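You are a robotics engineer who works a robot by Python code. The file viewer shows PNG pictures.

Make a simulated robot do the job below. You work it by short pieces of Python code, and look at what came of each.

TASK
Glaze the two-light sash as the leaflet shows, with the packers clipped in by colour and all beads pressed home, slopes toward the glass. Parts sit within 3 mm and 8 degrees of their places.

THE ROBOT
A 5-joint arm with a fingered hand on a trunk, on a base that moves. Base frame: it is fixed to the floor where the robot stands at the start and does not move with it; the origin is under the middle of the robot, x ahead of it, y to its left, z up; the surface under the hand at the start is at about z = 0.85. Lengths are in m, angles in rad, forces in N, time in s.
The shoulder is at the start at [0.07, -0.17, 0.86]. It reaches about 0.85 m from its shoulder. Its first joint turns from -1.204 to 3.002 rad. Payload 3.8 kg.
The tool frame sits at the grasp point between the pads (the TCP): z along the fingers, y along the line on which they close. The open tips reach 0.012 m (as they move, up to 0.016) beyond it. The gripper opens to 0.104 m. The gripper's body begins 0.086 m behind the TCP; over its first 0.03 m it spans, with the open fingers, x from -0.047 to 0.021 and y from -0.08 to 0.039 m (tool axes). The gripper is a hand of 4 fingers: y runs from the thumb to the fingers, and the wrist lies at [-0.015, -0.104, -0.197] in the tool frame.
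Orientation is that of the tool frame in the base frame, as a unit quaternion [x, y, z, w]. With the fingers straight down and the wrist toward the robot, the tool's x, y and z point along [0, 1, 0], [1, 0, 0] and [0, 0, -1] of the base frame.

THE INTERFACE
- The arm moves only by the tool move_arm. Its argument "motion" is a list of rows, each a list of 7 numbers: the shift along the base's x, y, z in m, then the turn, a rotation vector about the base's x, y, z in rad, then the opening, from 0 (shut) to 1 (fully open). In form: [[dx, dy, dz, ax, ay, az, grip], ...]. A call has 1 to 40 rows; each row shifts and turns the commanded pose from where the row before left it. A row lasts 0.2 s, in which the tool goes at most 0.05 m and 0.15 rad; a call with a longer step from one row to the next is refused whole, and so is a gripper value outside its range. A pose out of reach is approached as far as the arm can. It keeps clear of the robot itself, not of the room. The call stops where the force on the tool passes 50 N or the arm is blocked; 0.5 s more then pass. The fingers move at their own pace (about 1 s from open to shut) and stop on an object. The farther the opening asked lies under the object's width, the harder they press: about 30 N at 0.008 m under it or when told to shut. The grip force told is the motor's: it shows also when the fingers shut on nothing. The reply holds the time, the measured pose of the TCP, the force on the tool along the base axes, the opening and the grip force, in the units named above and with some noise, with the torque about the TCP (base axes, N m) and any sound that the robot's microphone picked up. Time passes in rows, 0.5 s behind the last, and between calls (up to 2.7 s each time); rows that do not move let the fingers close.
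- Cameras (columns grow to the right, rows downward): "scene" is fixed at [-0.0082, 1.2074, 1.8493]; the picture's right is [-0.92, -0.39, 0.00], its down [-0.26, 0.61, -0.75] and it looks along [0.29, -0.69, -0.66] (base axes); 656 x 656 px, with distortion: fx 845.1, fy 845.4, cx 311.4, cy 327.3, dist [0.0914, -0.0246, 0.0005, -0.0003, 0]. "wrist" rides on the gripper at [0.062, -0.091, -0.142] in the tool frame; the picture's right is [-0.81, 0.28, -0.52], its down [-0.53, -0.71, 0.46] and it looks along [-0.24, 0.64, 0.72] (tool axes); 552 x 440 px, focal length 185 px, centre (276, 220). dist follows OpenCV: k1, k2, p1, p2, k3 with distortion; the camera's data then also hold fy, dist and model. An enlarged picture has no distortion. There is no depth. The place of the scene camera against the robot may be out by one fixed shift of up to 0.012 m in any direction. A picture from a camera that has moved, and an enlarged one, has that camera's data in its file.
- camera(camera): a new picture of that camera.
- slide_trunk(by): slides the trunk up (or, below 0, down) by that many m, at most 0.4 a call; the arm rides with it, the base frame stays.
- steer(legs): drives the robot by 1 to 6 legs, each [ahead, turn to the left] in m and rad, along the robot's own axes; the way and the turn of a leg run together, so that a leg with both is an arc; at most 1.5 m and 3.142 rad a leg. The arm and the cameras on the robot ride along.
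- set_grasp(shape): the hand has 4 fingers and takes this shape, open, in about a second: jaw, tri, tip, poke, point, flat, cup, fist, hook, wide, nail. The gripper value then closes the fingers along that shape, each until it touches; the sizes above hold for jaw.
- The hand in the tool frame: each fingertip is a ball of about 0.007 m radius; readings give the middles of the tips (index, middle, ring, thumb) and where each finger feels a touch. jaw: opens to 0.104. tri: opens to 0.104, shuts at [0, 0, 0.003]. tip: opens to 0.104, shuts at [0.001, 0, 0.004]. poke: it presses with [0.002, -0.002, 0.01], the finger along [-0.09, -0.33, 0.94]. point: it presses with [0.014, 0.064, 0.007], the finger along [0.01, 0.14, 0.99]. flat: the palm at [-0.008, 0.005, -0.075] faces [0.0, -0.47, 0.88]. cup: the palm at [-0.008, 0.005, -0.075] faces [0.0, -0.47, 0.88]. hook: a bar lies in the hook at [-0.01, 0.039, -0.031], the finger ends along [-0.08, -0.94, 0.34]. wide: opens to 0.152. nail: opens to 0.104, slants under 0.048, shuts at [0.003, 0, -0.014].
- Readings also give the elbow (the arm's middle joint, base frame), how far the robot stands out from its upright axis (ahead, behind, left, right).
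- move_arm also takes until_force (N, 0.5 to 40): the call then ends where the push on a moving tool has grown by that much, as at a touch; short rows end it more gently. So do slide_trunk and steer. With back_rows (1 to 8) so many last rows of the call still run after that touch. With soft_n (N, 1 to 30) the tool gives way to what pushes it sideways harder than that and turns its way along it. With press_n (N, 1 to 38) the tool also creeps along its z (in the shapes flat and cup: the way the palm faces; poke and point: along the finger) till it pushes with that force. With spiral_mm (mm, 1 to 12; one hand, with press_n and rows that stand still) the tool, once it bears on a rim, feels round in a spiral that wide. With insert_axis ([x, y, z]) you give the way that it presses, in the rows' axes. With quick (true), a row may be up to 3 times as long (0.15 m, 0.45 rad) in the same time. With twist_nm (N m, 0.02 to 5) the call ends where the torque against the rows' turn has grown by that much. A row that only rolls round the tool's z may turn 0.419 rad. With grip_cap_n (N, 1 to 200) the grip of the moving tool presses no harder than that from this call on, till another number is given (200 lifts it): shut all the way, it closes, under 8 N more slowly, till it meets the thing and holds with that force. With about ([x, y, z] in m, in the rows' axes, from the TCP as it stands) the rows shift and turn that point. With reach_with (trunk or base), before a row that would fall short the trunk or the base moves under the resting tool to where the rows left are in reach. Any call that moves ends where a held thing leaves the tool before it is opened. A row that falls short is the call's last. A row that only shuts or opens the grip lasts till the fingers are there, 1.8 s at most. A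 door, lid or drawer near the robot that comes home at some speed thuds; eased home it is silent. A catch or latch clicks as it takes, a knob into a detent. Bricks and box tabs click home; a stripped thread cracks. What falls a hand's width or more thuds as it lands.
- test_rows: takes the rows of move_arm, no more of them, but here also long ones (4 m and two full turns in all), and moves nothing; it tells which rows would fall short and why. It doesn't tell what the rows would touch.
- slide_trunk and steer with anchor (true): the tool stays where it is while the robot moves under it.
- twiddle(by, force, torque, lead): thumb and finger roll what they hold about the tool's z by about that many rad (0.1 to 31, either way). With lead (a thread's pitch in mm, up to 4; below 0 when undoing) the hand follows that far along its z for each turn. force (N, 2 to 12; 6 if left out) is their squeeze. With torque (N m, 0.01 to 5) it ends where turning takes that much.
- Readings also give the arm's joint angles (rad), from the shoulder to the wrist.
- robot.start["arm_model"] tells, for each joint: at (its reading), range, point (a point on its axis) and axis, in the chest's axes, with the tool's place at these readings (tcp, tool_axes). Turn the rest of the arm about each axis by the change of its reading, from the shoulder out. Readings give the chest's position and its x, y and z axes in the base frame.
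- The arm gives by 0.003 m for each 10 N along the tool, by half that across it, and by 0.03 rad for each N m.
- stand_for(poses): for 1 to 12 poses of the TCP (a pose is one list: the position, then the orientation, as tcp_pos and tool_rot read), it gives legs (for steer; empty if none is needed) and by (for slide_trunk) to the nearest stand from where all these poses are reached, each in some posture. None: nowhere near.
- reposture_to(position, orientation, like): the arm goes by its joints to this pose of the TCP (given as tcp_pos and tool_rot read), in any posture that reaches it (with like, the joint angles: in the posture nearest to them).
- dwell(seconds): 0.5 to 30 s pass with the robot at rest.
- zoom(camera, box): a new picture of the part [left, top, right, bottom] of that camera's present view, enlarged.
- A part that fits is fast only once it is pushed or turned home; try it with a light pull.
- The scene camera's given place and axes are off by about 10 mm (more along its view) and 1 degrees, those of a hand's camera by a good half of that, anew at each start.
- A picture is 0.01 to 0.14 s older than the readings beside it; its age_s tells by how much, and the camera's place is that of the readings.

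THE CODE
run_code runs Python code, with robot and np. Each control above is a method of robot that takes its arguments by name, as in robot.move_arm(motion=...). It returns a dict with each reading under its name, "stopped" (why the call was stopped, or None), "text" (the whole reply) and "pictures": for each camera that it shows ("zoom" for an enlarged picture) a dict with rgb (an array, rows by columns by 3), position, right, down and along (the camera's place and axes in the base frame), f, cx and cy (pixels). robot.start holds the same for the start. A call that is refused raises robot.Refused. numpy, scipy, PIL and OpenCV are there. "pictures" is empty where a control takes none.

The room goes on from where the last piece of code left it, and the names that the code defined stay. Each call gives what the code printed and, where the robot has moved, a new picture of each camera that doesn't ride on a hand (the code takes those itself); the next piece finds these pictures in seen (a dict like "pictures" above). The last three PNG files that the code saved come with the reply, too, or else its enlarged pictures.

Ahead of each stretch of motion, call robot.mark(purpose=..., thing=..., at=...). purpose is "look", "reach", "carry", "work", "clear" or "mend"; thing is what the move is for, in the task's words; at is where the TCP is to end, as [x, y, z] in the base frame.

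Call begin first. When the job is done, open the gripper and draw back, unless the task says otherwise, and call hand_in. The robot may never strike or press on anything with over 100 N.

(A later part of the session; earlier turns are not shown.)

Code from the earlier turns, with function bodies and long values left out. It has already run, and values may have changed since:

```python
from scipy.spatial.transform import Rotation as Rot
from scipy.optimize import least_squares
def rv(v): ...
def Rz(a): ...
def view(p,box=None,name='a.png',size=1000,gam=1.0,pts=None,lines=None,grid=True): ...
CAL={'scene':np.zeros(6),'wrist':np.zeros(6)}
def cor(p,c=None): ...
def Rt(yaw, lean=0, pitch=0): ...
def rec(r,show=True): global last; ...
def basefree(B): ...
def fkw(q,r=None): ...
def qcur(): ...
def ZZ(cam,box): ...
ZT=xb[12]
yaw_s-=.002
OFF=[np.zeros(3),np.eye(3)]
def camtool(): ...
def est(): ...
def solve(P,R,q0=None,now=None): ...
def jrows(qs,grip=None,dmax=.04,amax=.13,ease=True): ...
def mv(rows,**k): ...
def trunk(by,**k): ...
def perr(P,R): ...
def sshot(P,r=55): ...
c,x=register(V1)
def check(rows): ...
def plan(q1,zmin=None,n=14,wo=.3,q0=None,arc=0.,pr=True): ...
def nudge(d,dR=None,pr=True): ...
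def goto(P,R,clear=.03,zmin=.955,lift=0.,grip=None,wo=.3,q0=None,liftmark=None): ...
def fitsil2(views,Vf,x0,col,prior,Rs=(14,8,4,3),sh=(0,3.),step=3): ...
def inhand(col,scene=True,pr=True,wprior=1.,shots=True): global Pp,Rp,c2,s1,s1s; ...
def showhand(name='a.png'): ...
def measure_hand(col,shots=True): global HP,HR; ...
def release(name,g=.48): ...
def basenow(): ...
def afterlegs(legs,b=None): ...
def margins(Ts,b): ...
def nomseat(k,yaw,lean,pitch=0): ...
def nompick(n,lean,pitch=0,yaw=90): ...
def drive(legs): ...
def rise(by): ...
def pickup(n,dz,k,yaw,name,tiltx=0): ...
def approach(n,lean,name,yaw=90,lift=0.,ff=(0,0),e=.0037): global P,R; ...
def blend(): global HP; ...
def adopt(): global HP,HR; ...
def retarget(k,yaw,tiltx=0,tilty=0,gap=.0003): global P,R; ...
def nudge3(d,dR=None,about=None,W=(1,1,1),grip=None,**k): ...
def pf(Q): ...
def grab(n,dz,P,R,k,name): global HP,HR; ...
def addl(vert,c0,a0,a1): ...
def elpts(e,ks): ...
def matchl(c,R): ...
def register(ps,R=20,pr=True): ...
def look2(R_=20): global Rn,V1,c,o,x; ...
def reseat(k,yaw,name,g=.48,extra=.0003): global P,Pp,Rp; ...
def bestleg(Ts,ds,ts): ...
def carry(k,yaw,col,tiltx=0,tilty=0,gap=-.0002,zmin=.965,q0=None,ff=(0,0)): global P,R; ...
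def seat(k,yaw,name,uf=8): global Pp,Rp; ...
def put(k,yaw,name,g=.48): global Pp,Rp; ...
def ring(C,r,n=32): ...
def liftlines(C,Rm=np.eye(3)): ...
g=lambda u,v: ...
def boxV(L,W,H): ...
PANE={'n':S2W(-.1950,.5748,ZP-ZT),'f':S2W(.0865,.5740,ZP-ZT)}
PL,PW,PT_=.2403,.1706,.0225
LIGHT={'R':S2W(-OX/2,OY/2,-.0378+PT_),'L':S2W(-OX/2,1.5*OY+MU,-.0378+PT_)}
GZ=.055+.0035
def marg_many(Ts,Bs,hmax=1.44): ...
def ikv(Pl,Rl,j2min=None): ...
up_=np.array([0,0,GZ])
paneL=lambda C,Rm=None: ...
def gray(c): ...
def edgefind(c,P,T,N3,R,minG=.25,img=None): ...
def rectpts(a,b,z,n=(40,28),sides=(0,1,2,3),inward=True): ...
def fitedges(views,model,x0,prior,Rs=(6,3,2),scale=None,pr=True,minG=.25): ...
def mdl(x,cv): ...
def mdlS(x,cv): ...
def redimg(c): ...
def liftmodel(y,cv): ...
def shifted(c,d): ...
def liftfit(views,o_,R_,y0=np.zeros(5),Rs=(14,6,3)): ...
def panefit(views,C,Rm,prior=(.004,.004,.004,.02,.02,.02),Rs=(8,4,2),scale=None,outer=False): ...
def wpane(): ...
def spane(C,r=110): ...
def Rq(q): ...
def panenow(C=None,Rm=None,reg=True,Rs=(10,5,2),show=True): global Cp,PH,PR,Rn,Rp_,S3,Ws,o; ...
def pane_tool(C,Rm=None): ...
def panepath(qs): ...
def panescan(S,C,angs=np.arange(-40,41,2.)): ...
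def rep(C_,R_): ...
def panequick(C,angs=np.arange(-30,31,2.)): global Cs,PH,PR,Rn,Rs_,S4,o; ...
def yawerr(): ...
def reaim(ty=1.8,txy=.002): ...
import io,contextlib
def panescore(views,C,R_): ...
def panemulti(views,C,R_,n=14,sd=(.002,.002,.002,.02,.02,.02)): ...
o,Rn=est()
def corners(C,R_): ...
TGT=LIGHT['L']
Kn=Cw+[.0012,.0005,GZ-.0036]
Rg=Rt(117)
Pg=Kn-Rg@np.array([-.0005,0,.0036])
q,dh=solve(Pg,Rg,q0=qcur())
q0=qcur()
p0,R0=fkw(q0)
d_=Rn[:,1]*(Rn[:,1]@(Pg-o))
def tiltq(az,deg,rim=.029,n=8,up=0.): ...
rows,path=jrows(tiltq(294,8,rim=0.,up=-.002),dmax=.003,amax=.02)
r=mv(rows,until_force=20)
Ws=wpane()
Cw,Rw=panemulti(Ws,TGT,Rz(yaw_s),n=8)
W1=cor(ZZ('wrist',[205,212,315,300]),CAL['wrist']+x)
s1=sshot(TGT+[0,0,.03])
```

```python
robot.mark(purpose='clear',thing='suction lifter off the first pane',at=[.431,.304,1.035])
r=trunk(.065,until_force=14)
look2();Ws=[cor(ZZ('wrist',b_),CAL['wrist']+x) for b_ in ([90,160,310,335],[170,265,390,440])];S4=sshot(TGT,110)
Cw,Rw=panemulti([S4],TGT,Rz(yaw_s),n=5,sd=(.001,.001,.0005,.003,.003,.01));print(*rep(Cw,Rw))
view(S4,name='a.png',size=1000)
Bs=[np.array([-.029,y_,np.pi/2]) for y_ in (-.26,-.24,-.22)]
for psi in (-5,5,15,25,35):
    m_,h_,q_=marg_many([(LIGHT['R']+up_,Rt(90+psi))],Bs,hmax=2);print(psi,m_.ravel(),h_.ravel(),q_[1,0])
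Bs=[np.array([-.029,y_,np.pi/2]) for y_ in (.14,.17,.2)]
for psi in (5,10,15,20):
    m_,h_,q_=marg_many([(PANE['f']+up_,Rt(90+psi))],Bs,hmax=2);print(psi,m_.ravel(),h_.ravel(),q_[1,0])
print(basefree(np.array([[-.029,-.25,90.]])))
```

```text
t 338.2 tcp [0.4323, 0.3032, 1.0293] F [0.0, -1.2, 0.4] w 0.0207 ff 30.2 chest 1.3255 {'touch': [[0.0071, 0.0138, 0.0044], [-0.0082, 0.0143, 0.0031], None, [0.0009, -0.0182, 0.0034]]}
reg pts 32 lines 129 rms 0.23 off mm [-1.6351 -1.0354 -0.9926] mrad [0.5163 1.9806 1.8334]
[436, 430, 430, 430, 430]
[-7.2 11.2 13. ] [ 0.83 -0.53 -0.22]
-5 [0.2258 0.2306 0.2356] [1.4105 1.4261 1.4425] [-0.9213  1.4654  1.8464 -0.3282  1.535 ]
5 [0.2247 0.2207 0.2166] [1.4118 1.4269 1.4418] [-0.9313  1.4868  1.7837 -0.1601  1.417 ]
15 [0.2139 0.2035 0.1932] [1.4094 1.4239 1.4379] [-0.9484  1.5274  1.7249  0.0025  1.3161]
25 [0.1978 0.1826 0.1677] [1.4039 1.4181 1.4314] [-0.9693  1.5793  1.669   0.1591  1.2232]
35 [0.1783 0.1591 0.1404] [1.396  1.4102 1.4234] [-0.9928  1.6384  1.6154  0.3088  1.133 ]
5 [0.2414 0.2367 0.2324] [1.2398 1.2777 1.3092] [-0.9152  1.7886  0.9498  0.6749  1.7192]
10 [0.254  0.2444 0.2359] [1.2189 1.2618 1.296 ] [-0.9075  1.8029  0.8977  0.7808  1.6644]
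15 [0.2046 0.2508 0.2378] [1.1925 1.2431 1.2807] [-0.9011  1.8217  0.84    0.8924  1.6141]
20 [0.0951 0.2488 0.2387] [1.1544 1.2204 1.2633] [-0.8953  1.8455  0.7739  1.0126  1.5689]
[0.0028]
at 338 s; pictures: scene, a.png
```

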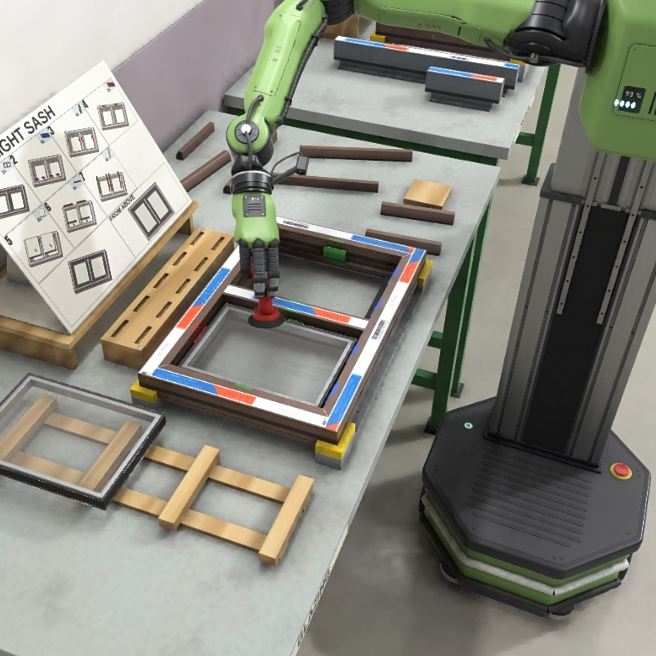

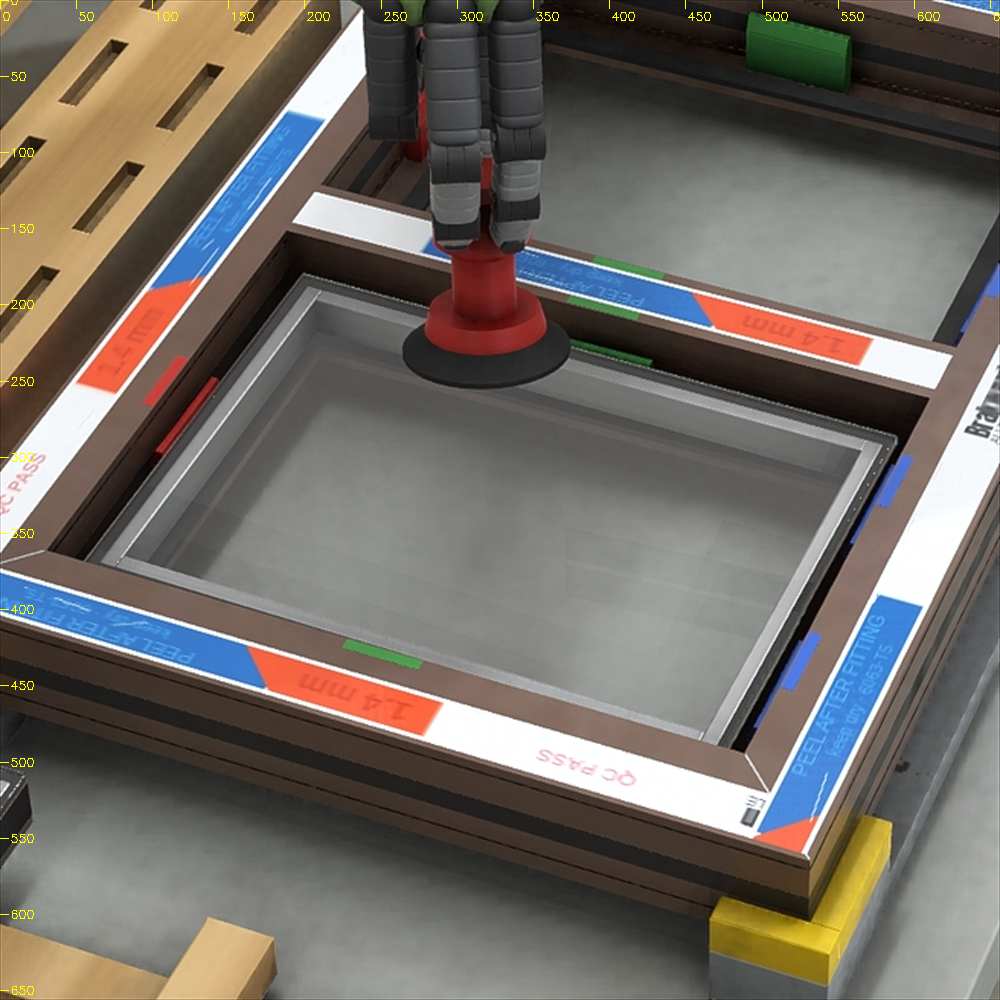

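```python
Pf=PANE['f']+up_;Rp=Rt(102)
robot.mark(purpose='carry',thing='suction lifter to the second pane',at=[float(v) for v in Pf])
drive([(.19-basenow()[1],0)])
OFF[0]=np.array([-.0015,-.0005,0]);OFF[1]=np.eye(3)
q,dh=solve(Pf,Rp);print(q,dh)
goto(Pf,Rp,zmin=1.0,clear=.028)
o,Rn=est();print(o)
if o[2]-Pf[2]>.032: trunk(Pf[2]+.025-o[2])
o,Rn=est();perr(Pf,Rp)
x=np.zeros(6);Ws=wpane();C0=PANE['f'].copy();TGT=C0
Cw,Rw,O=panefit(Ws,C0,Rz(yaw_s),prior=(.004,.004,.003,.003,.003,.01),Rs=(12,6,3,2));print(*rep(Cw,Rw))
S4=sshot(C0,110);Cs,Rs_,O=panefit([S4],C0,Rz(yaw_s),prior=(.004,.004,.0001,.0005,.0005,.01));print(*rep(Cs,Rs_))
view(Ws[0],name='b.png',size=900,lines=paneL(Cw,Rw),gam=.8);view(S4,name='a.png',size=900,lines=paneL(Cs,Rs_))
```

```text
t 341.0 tcp [0.4309, 0.6835, 1.0288] F [0.5, -0.8, -2.0] w 0.0213 ff 30.1 chest 1.3239 {'touch': [[0.0053, 0.0135, 0.0039], [-0.0068, 0.0139, 0.0038], None, [-0.001, -0.0186, 0.0025]]}
base [-0.028   0.1935 90.0233]
[-0.9125  1.7493  0.9095  0.789   1.582 ] -0.04184088877727233
plan: turn-off 1.6 deg, max tilt 15.3, zmin 0.999, step max 0.05 mean 0.05, side 0.008
t 343.1 tcp [0.633, 0.5789, 0.9997] F [-0.2, -0.1, -0.6] w 0.0213 ff 30.3 chest 1.3255 {'touch': [[0.0049, 0.0141, 0.004], [-0.0076, 0.0133, 0.0044], None, [-0.0006, -0.0174, 0.0024]]}
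[0.6318 0.5802 0.9994]
t 344.0 tcp [0.6335, 0.5807, 0.9831] F [0.1, -0.4, 0.1] w 0.0213 ff 29.8 chest 1.3074 {'touch': [[0.0048, 0.0142, 0.0038], [-0.0067, 0.0136, 0.0037], None, [-0.0009, -0.0186, 0.0032]]}
err mm [ 0.266   0.4215 25.9397] deg [-0.0811  0.0181 -0.0611]
inliers [65, 49] of [66, 49] sd [0.12 0.03 0.1  1.57 2.   0.49]
[1.3 0.7 1.1] [ 0.04  0.01 -0.14]
inliers [95] of [95] sd [0.09 0.1  0.1  0.46 0.45 1.01]
[-0.   0.6  0. ] [-0.03 -0.    0.  ]
at 344 s; pictures: scene, b.png, a.png
```

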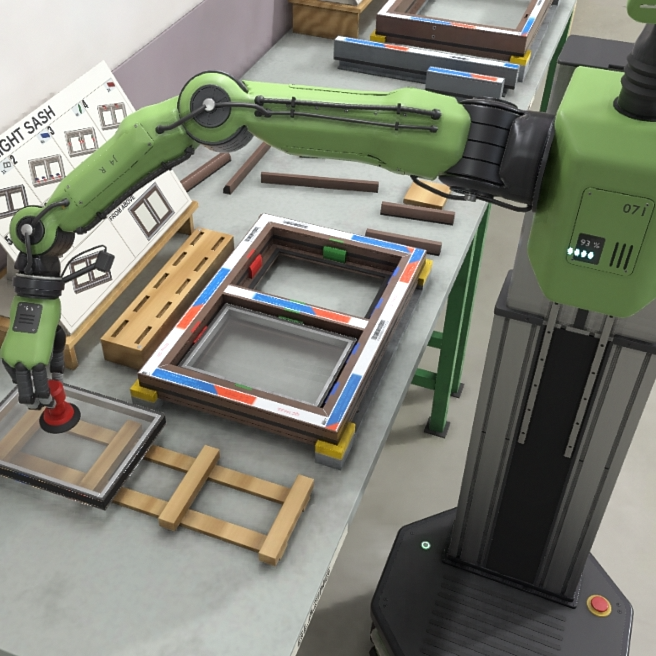

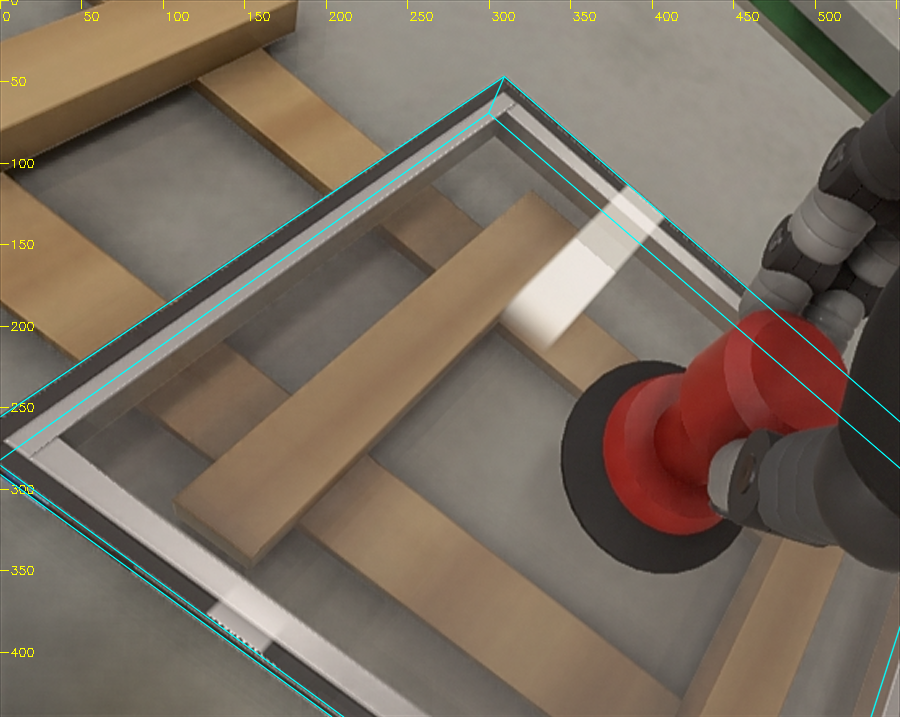

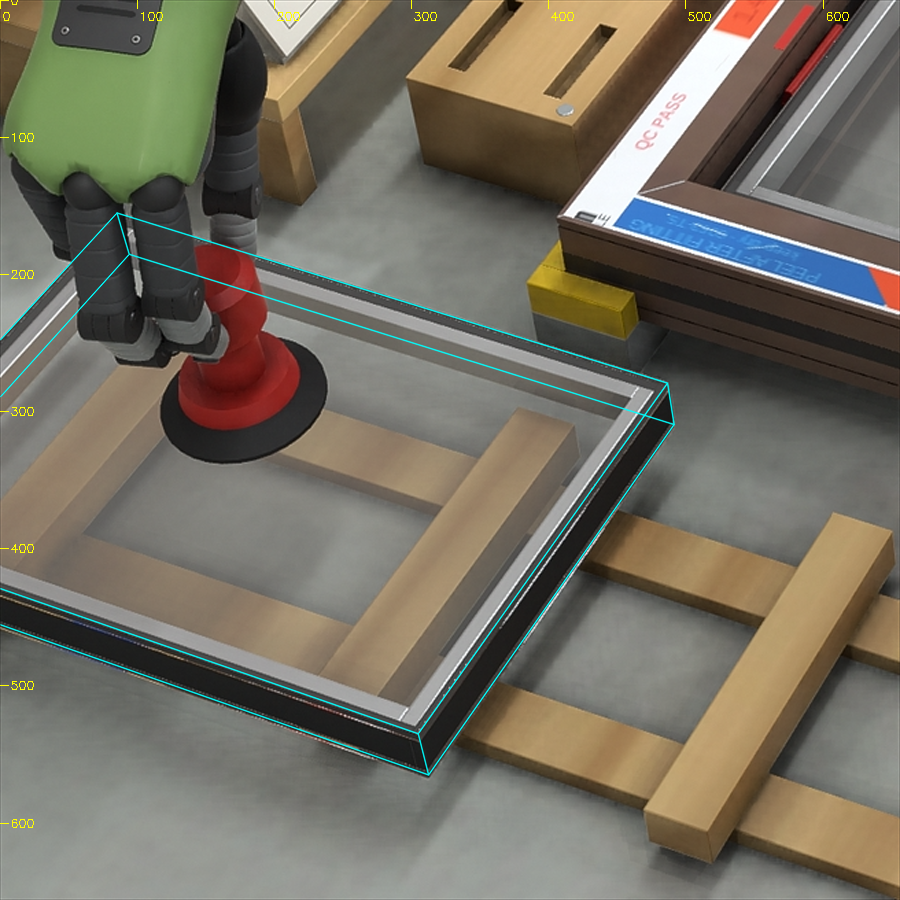

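```python
PANE['f']=Cs.copy();TGT=PANE['f'];dW=Cw-Cs
W1s=shifted(cor(ZZ('wrist',[215,222,325,310])),-dW);s1=sshot(PANE['f']+[0,0,.05]);o_s,Rn=camtool();o_s=o_s-dW
U_,_,V_=np.linalg.svd(Rn);Rn=U_@V_
y,C_,Rm_=liftfit([W1s,s1],o_s,Rn);print(y*1e3,'cup - pane',(C_-PANE['f'])*1e3,'axis',Rm_[:,2])
view(W1s,name='b.png',size=900,lines=liftlines(C_,Rm_),gam=.8);view(s1,name='c.png',size=900,lines=liftlines(C_,Rm_),gam=.8);print(last['fingertips'])
```

```text
inliers [45, 24, 4, 32] of [54, 68, 42, 54] sd [0.08 0.08 0.06 1.88 1.75]
[-0.3869 -2.2301  1.1068 13.2161 -1.1211] cup - pane [ 1.3891 -2.0388 23.7185] axis [-0.0035  0.0141  0.9999]
[[0.0068, 0.0185, 0.004], [-0.0092, 0.0183, 0.004], [-0.0255, -0.0041, -0.0663], [-0.0008, -0.0238, 0.0024]]
at 344 s; pictures: b.png, c.png
```

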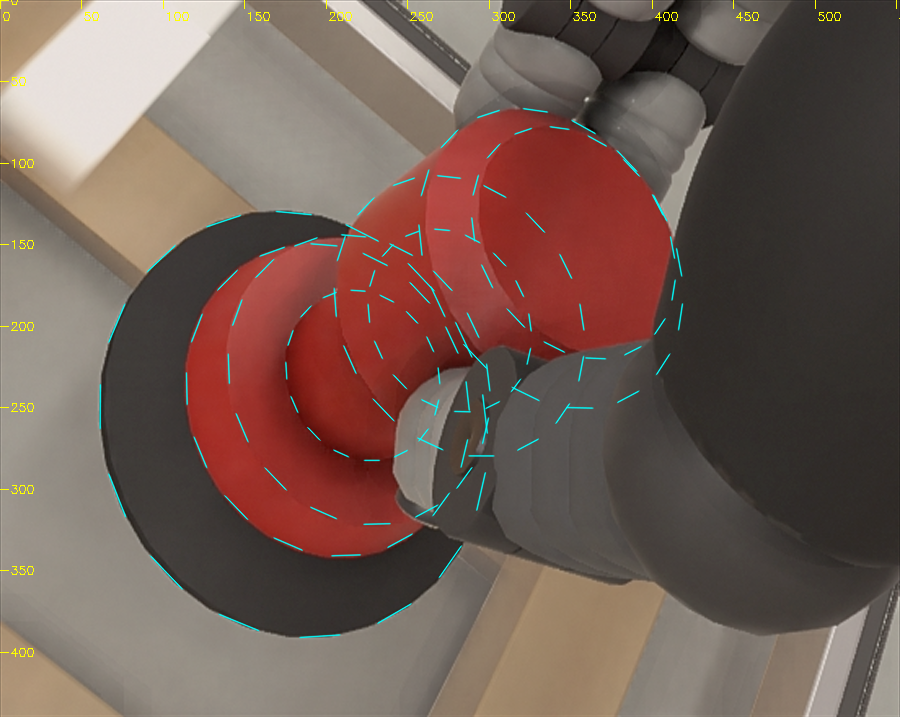

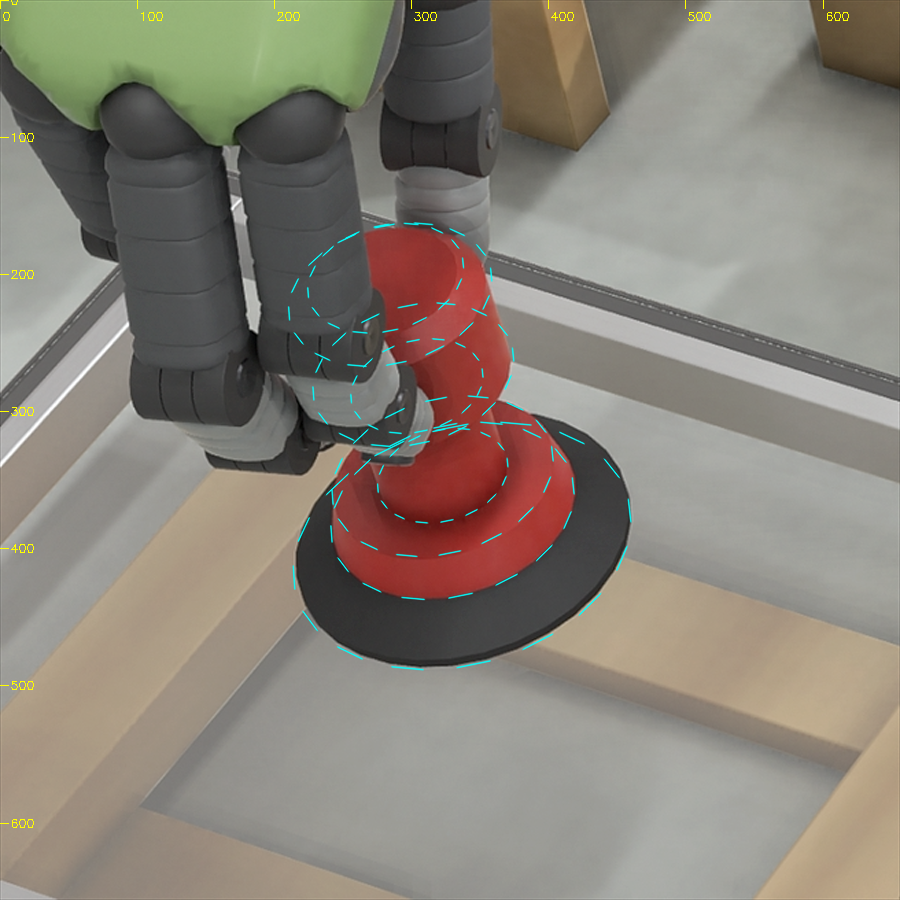

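```python
robot.mark(purpose='work',thing='press the suction lifter onto the second pane',at=[float(v) for v in PANE['f']+up_])
dz=nudge([-.0013,.0018]);print(dz)
r=trunk(-.036,until_force=15)
s1=sshot(PANE['f']+[0,0,.03]);view(s1,name='c.png',size=900,lines=liftlines(PANE['f']),gam=.8)
robot.mark(purpose='carry',thing='second pane',at=[float(v) for v in LIGHT['R']+up_])
r=trunk(.018,until_force=25);print(r['torque'],r['fingertips'])
o,Rn=est();Ws=[shifted(w_,-dW) for w_ in wpane()];Cw,Rw=panemulti(Ws,PANE['f']+[0,0,.012],Rz(yaw_s),n=8);print(*rep(Cw,Rw))
o_s,Rn=camtool();o_s=o_s-dW;PH,PR=Rn.T@(Cw-o_s),Rn.T@Rw;print(PH)
```

```text
t 344.6 tcp [0.6332, 0.5826, 0.9836] F [0.0, 0.2, -0.8] w 0.0213 ff 30.2 chest 1.3075 {'touch': [[0.0052, 0.0135, 0.0043], [-0.0069, 0.0146, 0.0047], None, [-0.0005, -0.0179, 0.0033]]}
0.00021491076627571138
t 347.3 tcp [0.6335, 0.5839, 0.9574] F [-0.7, -2.7, 3.8] w 0.0207 ff 30.3 chest 1.2776 {'stopped': 'the force on the tool changed by as much as was asked; the commanded pose is now the measured one', 'touch': [[0.0071, 0.0127, 0.0037], [-0.0098, 0.0128, 0.0028], None, [-0.0006, -0.019, 0.0028]]}
t 349.2 tcp [0.6349, 0.5838, 0.9725] F [0.4, -0.7, -10.0] w 0.02 ff 29.9 chest 1.2984 {'touch': [[0.0077, 0.0133, 0.0041], [-0.0084, 0.0136, 0.0027], None, [-0.0012, -0.0187, 0.0021]]}
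[0.04, 0.02, -0.01] [[0.0115, 0.016, 0.0037], [-0.0101, 0.0173, 0.0025], [-0.0255, -0.0041, -0.0663], [-0.001, -0.0227, 0.0013]]
[475, 474, 474, 301, 298, 280, 215, 215]
[ 1.   2.3 13.2] [-0.9   0.23  1.03]
[ 0.0004 -0.0014  0.059 ]
at 350 s; pictures: scene, c.png
```

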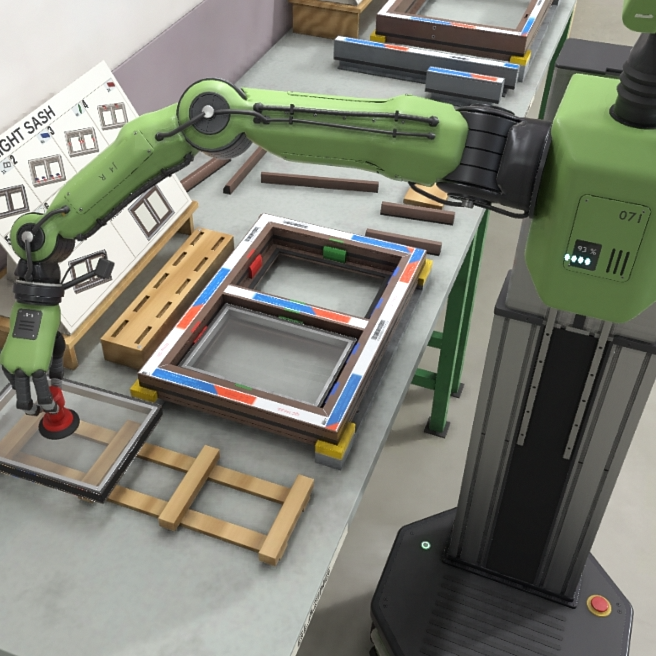

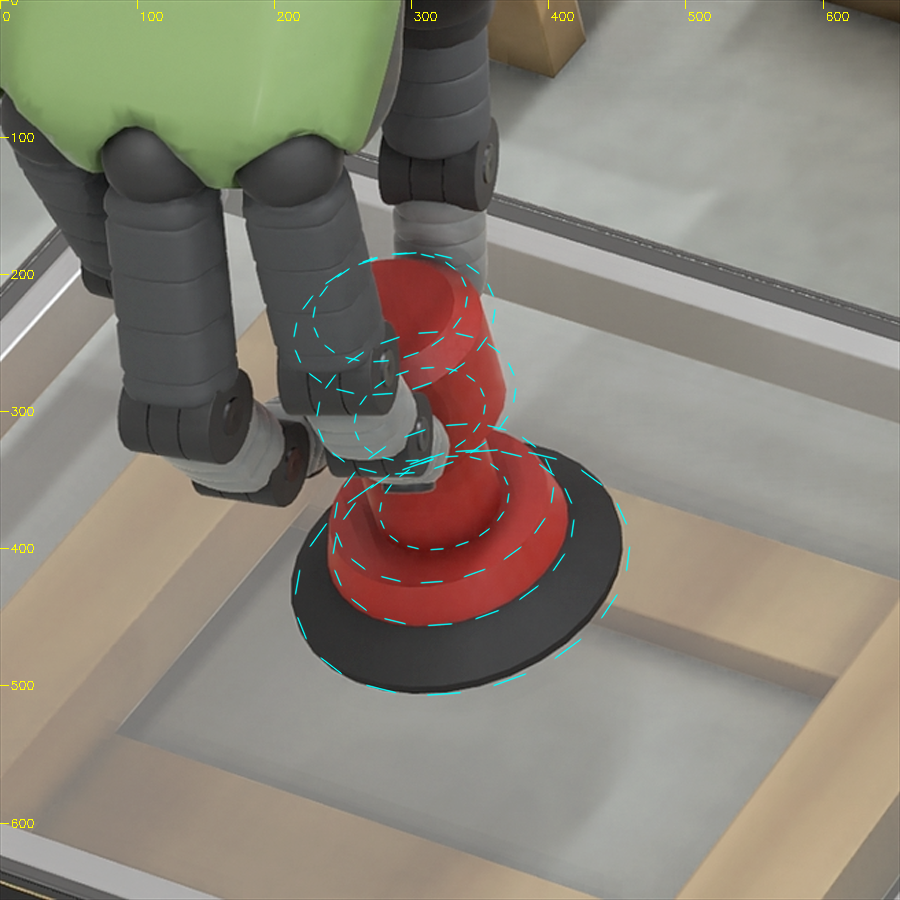

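```python
TGT=LIGHT['R'];DY=basenow()[1]+.255
Pt_,Rt_=pane_tool(TGT+[0,DY,.052],Rn@PR@Rz(-np.radians(1.0)))
Rt_=Rt(102);Pt_=TGT+[0,DY,.052]-Rt_@PH
q,dh=solve(Pt_,Rt_);print(q,dh,last['chest position'][2]+dh);assert last['chest position'][2]+dh<1.484
trunk(dh)
q,dh=solve(Pt_,Rt_,q0=q);qs=plan(q,wo=1.5);print(dh,panepath(qs));assert panepath(qs).min()>ZT+.006
rows,path=jrows(qs,dmax=.022,amax=.04);check(rows);print(len(rows));mv(rows)
o,Rn=est();panequick(o+Rn@PH);print(last['fingertips'])
zb=(Cs+boxV(PL,PW,PT_)@Rs_.T)[:,2].min();print('lowest corner over sash',zb-ZT)
view(S4,name='a.png',size=900,lines=paneL(Cs,Rs_))
```

```text
[-0.9344  1.5607  1.7506 -0.0564  1.3902] 0.16938794667966545 1.4677879466796655
t 352.2 tcp [0.6354, 0.5836, 1.1407] F [-0.3, -0.5, -9.9] w 0.0199 ff 30.0 chest 1.4675 {'touch': [[0.0073, 0.0131, 0.0038], [-0.0097, 0.013, 0.0029], None, [-0.0005, -0.0175, 0.0028]]}
plan: turn-off 0.1 deg, max tilt 0.2, zmin 1.016, step max 0.07 mean 0.06, side 0.004
0.0008617079041440883 [1.0412 1.0243 1.0087 0.9948 0.9825 0.9718 0.9625 0.9548 0.9483 0.9431 0.939  0.9359 0.9338 0.9325]
15
t 357.0 tcp [0.4214, 0.5465, 1.0179] F [-0.2, -1.4, -9.8] w 0.0205 ff 29.9 chest 1.4684 {'touch': [[0.0078, 0.0135, 0.0036], [-0.0103, 0.0139, 0.0027], None, [-0.0023, -0.0184, 0.0028]]}
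inliers [123] of [124] sd [0.27 0.44 0.58 1.12 1.31 0.85]
pane [  5.2 448.2  52.6] [-0.58  0.48  1.25]
[[0.0105, 0.0155, 0.0042], [-0.0104, 0.0175, 0.0032], [-0.0255, -0.0041, -0.0663], [-0.002, -0.0237, 0.004]]
lowest corner over sash 0.014819839185795991
at 357 s; pictures: scene, a.png
```

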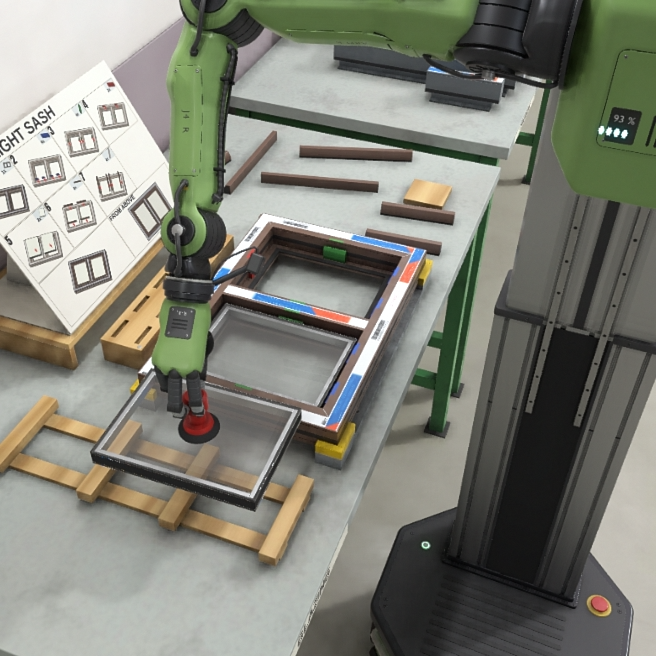

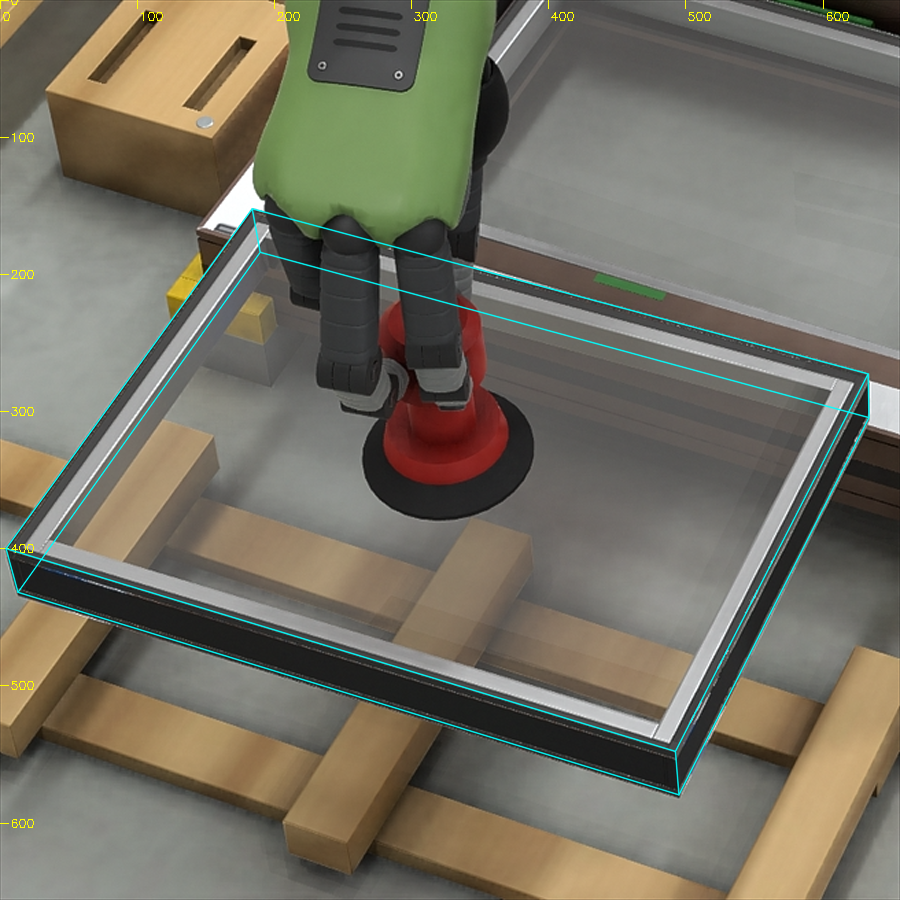

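```python
drive([(-.444,0)])
def panew(n=8,reg=True):
    global Ws,Cw,Rw,PH,PR,Cs,Rs_,S4
    look2();C=o+Rn@PH;S4=sshot(C,110)
    with contextlib.redirect_stdout(io.StringIO()): Cs,Rs_=panescan(S4,C,np.arange(-24,25,2.))
    Ws=wpane();Cw,Rw=panemulti(Ws,C,Rz(np.radians(yawerr())+yaw_s),n=n);print('scene',*rep(Cs,Rs_),'wrist',*rep(Cw,Rw));corners(Cw,Rw)
    Cs,Rs_=Cw,Rw;PH,PR=Rn.T@(Cw-o),Rn.T@Rw
panew();print(last['fingertips'])
view(S4,name='a.png',size=900,lines=paneL(Cw,Rw))
```

```text
t 359.9 tcp [0.4219, 0.1044, 1.0176] F [-0.1, 0.9, -10.3] w 0.0206 ff 29.2 chest 1.4686 {'touch': [[0.0076, 0.0122, 0.0032], [-0.0104, 0.0126, 0.003], None, [-0.0022, -0.0172, 0.0031]]}
base [-0.0255 -0.2509 90.2239]
reg pts 30 lines 135 rms 0.17 off mm [-0.9146 -1.6113  0.5699] mrad [1.4286 0.399  0.8098]
[488, 488, 487, 487, 487, 487, 372, 350]
scene [-1.   4.7 52.4] [-0.63  0.5   2.49] wrist [-1.5  5.7 52.6] [-0.24  0.48  2.62]
[[2.3, 0.2, 54.0], [2.0, 11.2, 51.9], [-5.5, 0.1, 53.3], [-5.8, 11.0, 51.3]]
[[0.0108, 0.0151, 0.0044], [-0.0104, 0.0175, 0.0032], [-0.0255, -0.0041, -0.0663], [-0.002, -0.0237, 0.004]]
at 360 s; pictures: scene, a.png
```

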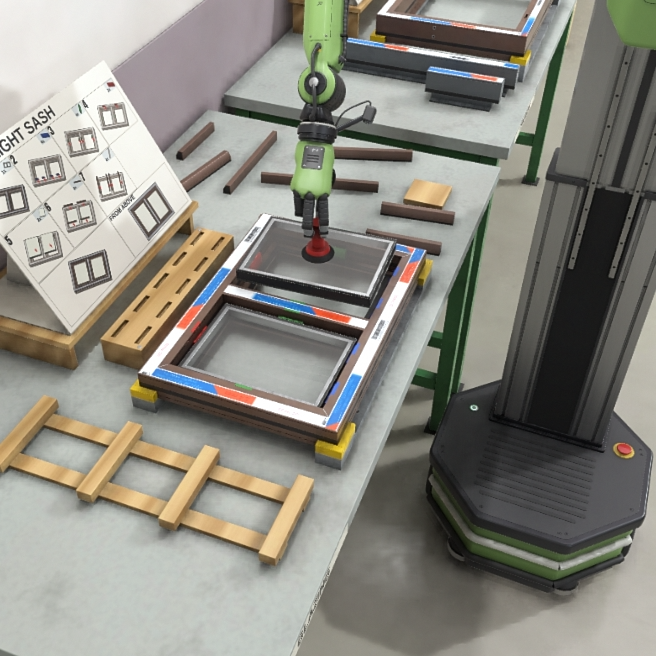

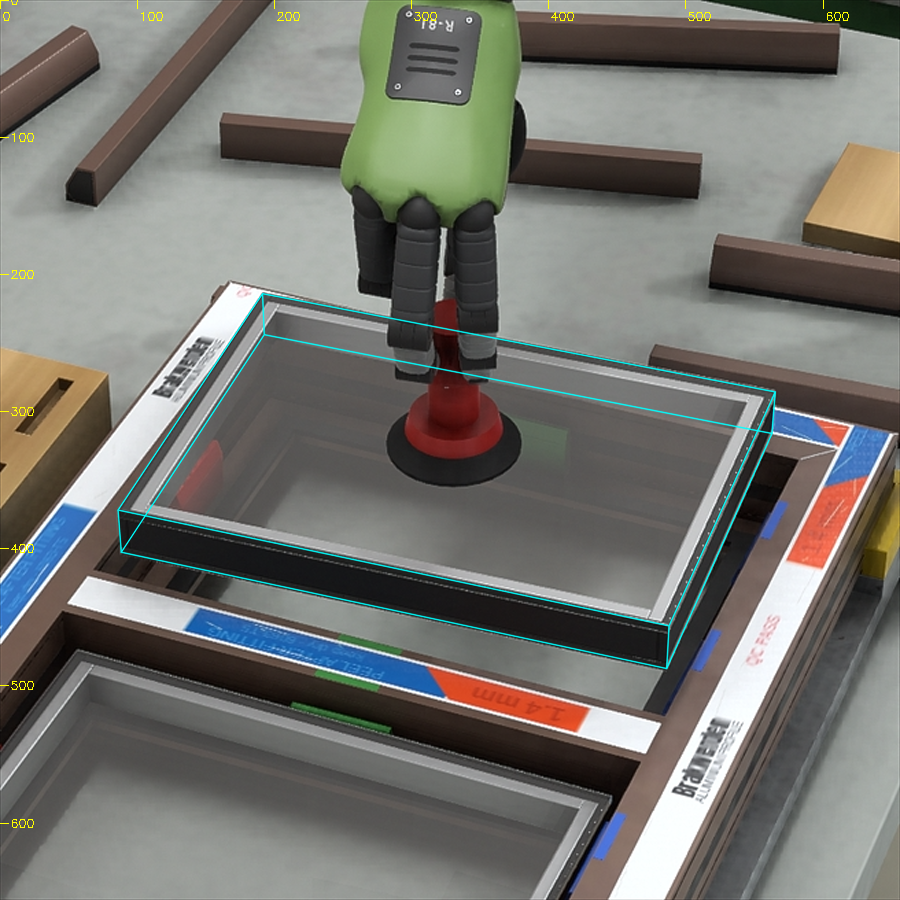

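```python
def reaim2(bias=(.0004,0)):
    Rg=Rz(-np.radians(yawerr()))@Rn;q,dh=solve(TGT+[*bias,0]-Rg@PH,Rg,q0=qcur());rows,path=jrows([q],dmax=.006,amax=.025);mv(rows)
reaim2();panew()
if abs(yawerr())<3 and np.abs((TGT-Cw)[:2]).max()<.003:
    r=trunk(TGT[2]+.026-Cw[2],until_force=4);panew()
view(Ws[0],name='b.png',size=900,lines=paneL(Cw,Rw),gam=.7);view(Ws[1],name='c.png',size=900,lines=paneL(Cw,Rw),gam=.7)
```

```text
t 360.9 tcp [0.4262, 0.0984, 1.0151] F [0.6, 0.0, -8.9] w 0.0209 ff 29.8 chest 1.4710 {'touch': [[0.0067, 0.0135, 0.0044], [-0.0101, 0.013, 0.0027], None, [-0.0024, -0.0177, 0.0031]]}
reg pts 34 lines 145 rms 0.26 off mm [-0.7369 -0.6144  0.2512] mrad [ 1.1701 -0.8426  1.6638]
[505, 505, 504, 504, 504, 504, 504, 380]
scene [ 2.1 -1.9 50.1] [-0.43  0.14 -2.77] wrist [ 1.8 -1.7 49.9] [-0.06  0.19 -2.66]
[[-2.1, 4.0, 50.4], [-2.4, -7.2, 49.6], [5.8, 3.8, 50.2], [5.6, -7.4, 49.4]]
t 363.0 tcp [0.4249, 0.0958, 0.9916] F [0.2, -0.6, -10.1] w 0.0209 ff 30.4 chest 1.4465 {'touch': [[0.007, 0.0125, 0.0036], [-0.0095, 0.0133, 0.0029], None, [-0.0028, -0.0178, 0.0031]]}
reg pts 50 lines 213 rms 0.21 off mm [-0.5376 -0.9325 -0.2658] mrad [ 1.3369 -0.1428  2.1422]
[492, 492, 492, 492, 492, 491, 358, 310]
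scene [ 3.  -3.2 26.7] [-0.47 -0.2  -1.39] wrist [ 2.6 -2.6 26.3] [-0.13 -0.08 -1.28]
[[0.8, 0.0, 26.3], [0.7, -5.3, 26.6], [4.6, -0.0, 25.9], [4.6, -5.4, 26.2]]
at 363 s; pictures: scene, b.png, c.png
```

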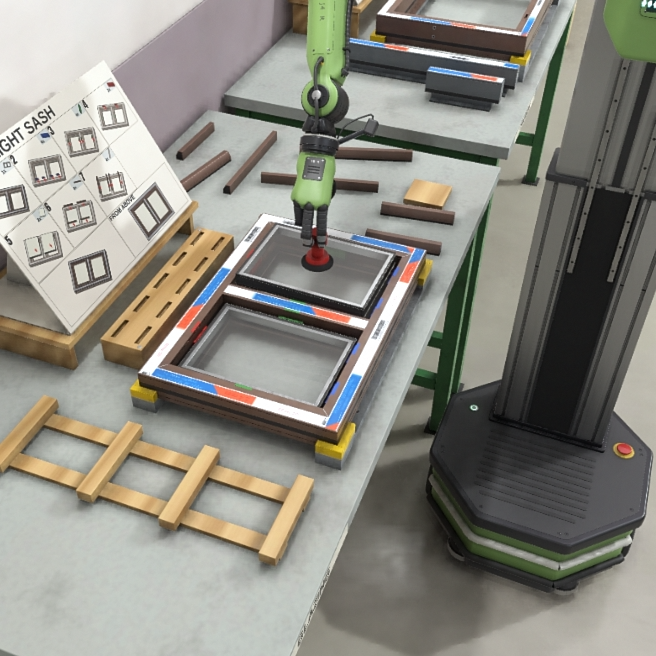

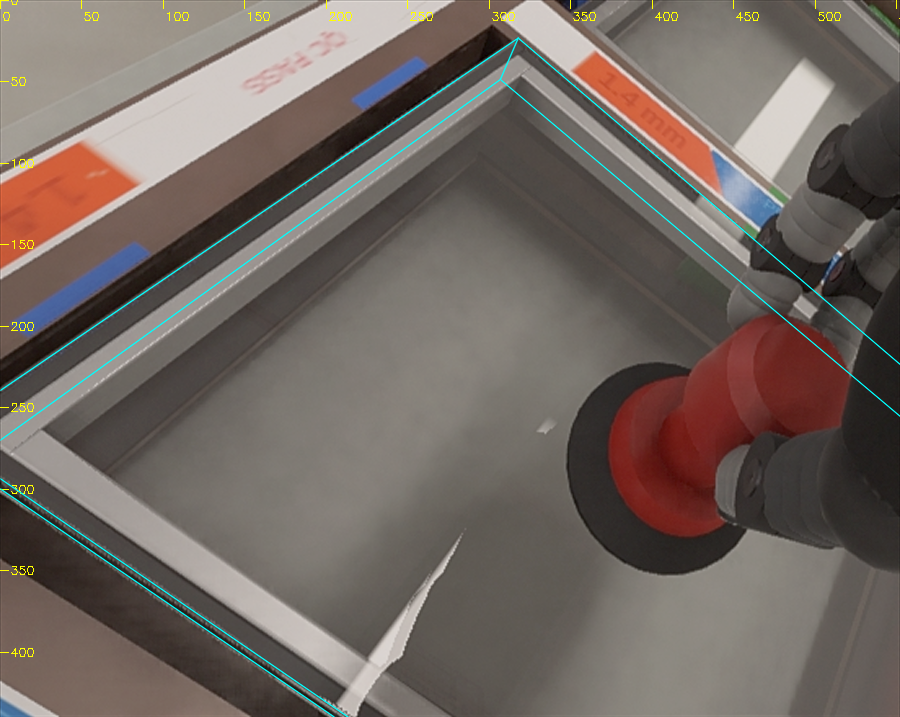

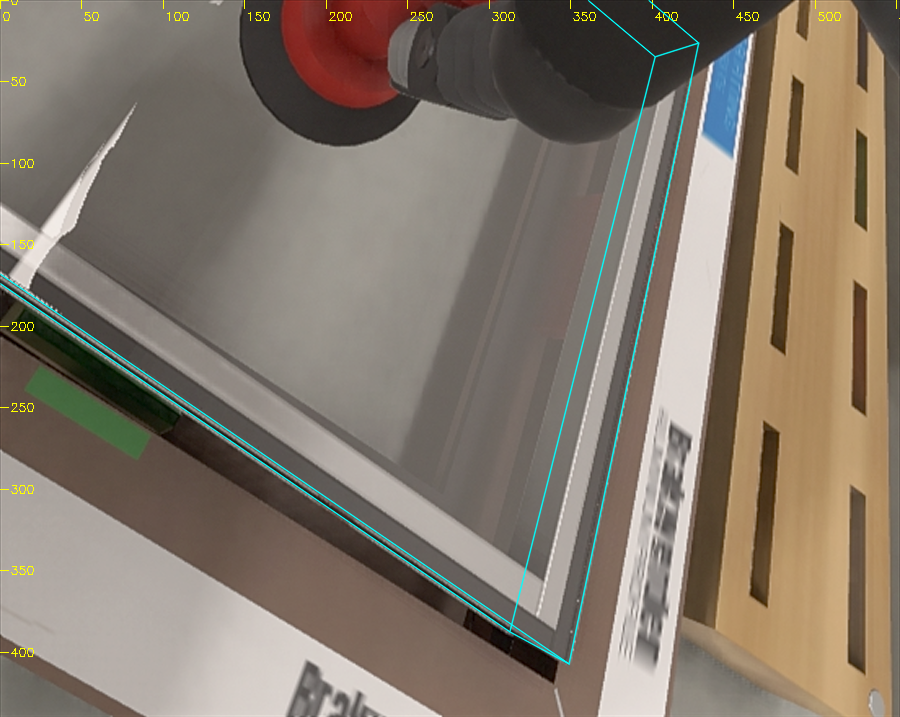

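```python
nudge([-.0021,.0023],Rz(np.radians(.7)));panew()
if abs(yawerr())<2.5 and np.abs((TGT-Cw)[:2]).max()<.002:
    r=trunk(TGT[2]-.008-Cw[2],until_force=13);panew();print(r['torque'])
view(Ws[0],name='b.png',size=900,lines=paneL(Cw,Rw),gam=.7);view(Ws[1],name='c.png',size=900,lines=paneL(Cw,Rw),gam=.7)
```

```text
t 363.9 tcp [0.4234, 0.0996, 0.9923] F [0.4, -0.2, -9.0] w 0.0209 ff 30.0 chest 1.4464 {'touch': [[0.0071, 0.0113, 0.0039], [-0.0099, 0.0128, 0.0033], None, [-0.0029, -0.0176, 0.003]]}
reg pts 49 lines 208 rms 0.20 off mm [-1.0261 -0.683   1.7158] mrad [1.7363 0.7236 0.9716]
[494, 493, 493, 493, 493, 493, 378, 351]
scene [ 0.7 -1.3 28. ] [-0.54  0.11 -0.5 ] wrist [ 0.1 -0.7 28. ] [-0.27  0.45 -0.47]
[[-0.8, 0.2, 29.3], [-0.8, -1.8, 27.4], [0.6, 0.2, 28.5], [0.6, -1.8, 26.6]]
t 366.6 tcp [0.4222, 0.0985, 0.9635] F [0.1, -0.6, -8.5] w 0.021 ff 30.1 chest 1.4188 {'stopped': 'the force on the tool changed by as much as was asked; the commanded pose is now the measured one', 'touch': [[0.0061, 0.0129, 0.0033], [-0.0097, 0.0134, 0.0029], None, [-0.003, -0.0186, 0.0032]]}
reg pts 49 lines 196 rms 0.30 off mm [-1.5005 -0.3169 -0.9349] mrad [2.4106 1.0229 1.0205]
[428, 428, 428, 428, 428, 428, 415, 278]
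scene [-1.1  3.6  5.1] [-2.74  0.78 -0.91] wrist [ 0.4 -0.4  0.3] [0.31 0.14 0.05]
[[0.4, -0.4, 0.1], [0.4, -0.2, -0.5], [0.2, -0.4, 1.0], [0.2, -0.2, 0.4]]
[-0.02, 0.02, 0.03]
at 367 s; pictures: scene, b.png, c.png
```

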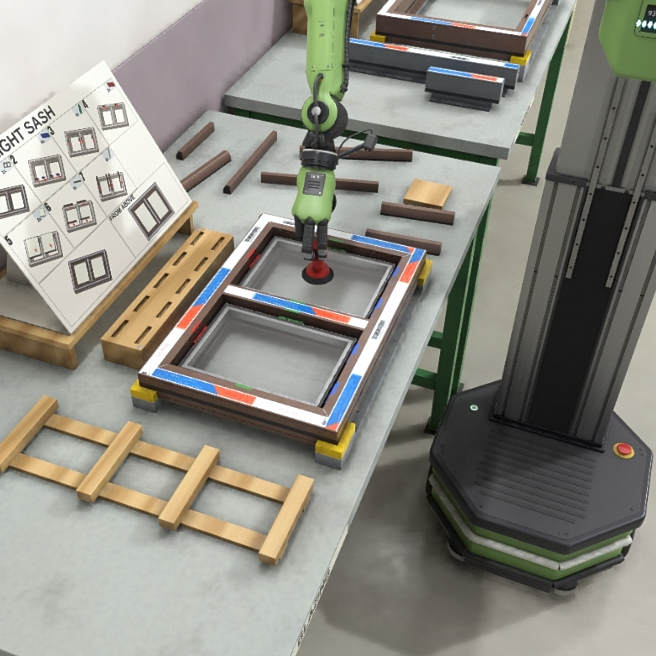

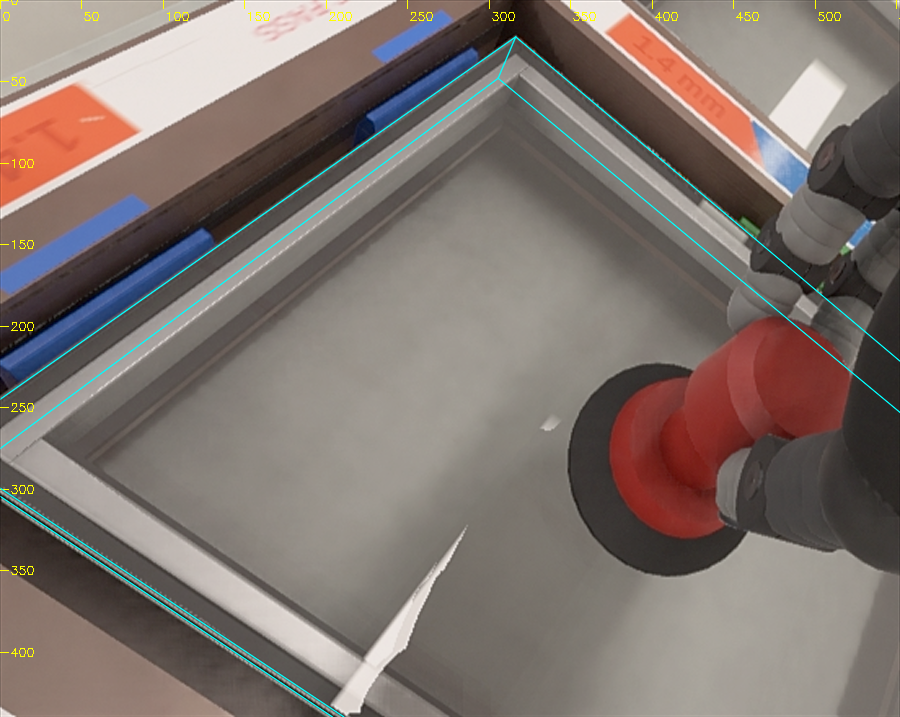

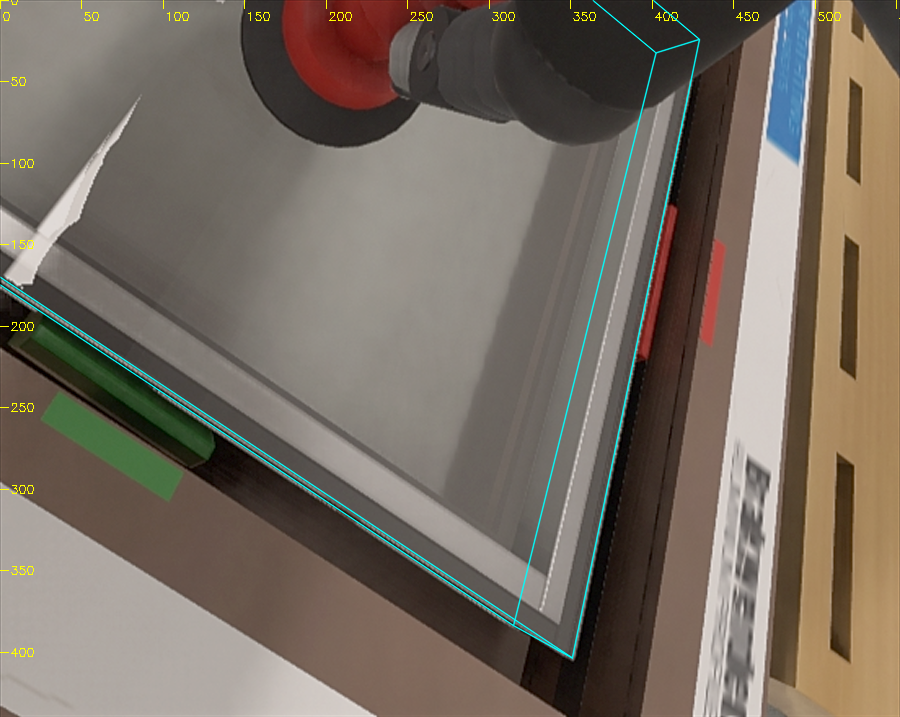

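```python
for az in (270,285,300,315): print(az,end=' ');tiltq(az,16,rim=.012,n=4)
```

```text
270 yaw given [-0.1415  0.2762 24.6559]
285 yaw given [-0.1205  0.2118 19.3843]
300 yaw given [-0.098   0.1496 13.8473]
315 yaw given [-0.0674  0.0868  8.0526]
at 367 s; pictures: none, as the robot has not moved
```

```python
for az in (75,90,105,120,135,150,330,345): print(az,end=' ');qs=tiltq(az,16,rim=.012,n=4);print('   ',qs[-1])
q0=qcur();p0,R0=fkw(q0)
for az in (102,282):
    dirn=np.array([np.cos(np.radians(az)),np.sin(np.radians(az)),0]);ax=np.cross([0,0,1],dirn);piv=p0-[0,0,GZ]+dirn*.012;Rg=rv(ax*np.radians(16))@R0;Pg=piv-Rg@(R0.T@(piv-p0))
    print(az,solve(Pg,Rg,q0=q0,now=(p0,R0)))
```

```text
75 yaw given [ -0.2392  -0.5081 -16.5763]
    [-1.1562  1.9512  1.6703 -0.0476  2.113 ]
90 yaw given [-0.0727 -0.132  -3.623 ]
    [-1.1742  2.0076  1.6671 -0.0106  1.9276]
105 yaw given [0.1944 0.2313 6.5222]
    [-1.171   2.0213  1.7021 -0.0396  1.7431]
120 yaw given [0.3719 0.1747 8.6482]
    [-1.1572  2.0042  1.773  -0.1572  1.6578]
135 yaw given [0.042  0.003  0.8961]
    [-1.1629  2.0063  1.8585 -0.3556  1.7524]
150 yaw given [ 2.9895  0.1506 33.0723]
    [-1.016   1.7245  1.8216 -0.0619  0.9562]
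330 yaw given [-0.02    0.0211  1.9601]
    [-0.8369  1.3654  1.5192  0.3662  1.3514]
345 yaw given [ 0.058  -0.0484 -4.5266]
    [-0.8536  1.398   1.5503  0.2795  1.4853]
Traceback (most recent call last):
  File "code149", line 5, in <module>
    print(az,solve(Pg,Rg,q0=q0,now=(p0,R0)))
             ~~~~~^^^^^^^^^^^^^^^^^^^^^^^^^
  File "code41", line 34, in solve
    assert np.all(s.x[:5]>LO[:5]) and np.all(s.x[:5]<HI[:5]),s.x
           ^^^^^^^^^^^^^^^^^^^^^^^^^^^^^^^^^^^^^^^^^^^^^^^^^
AssertionError: [-1.1855  2.0324  1.7021 -0.0744  1.8652  0.0027]
at 367 s; pictures: none, as the robot has not moved
```

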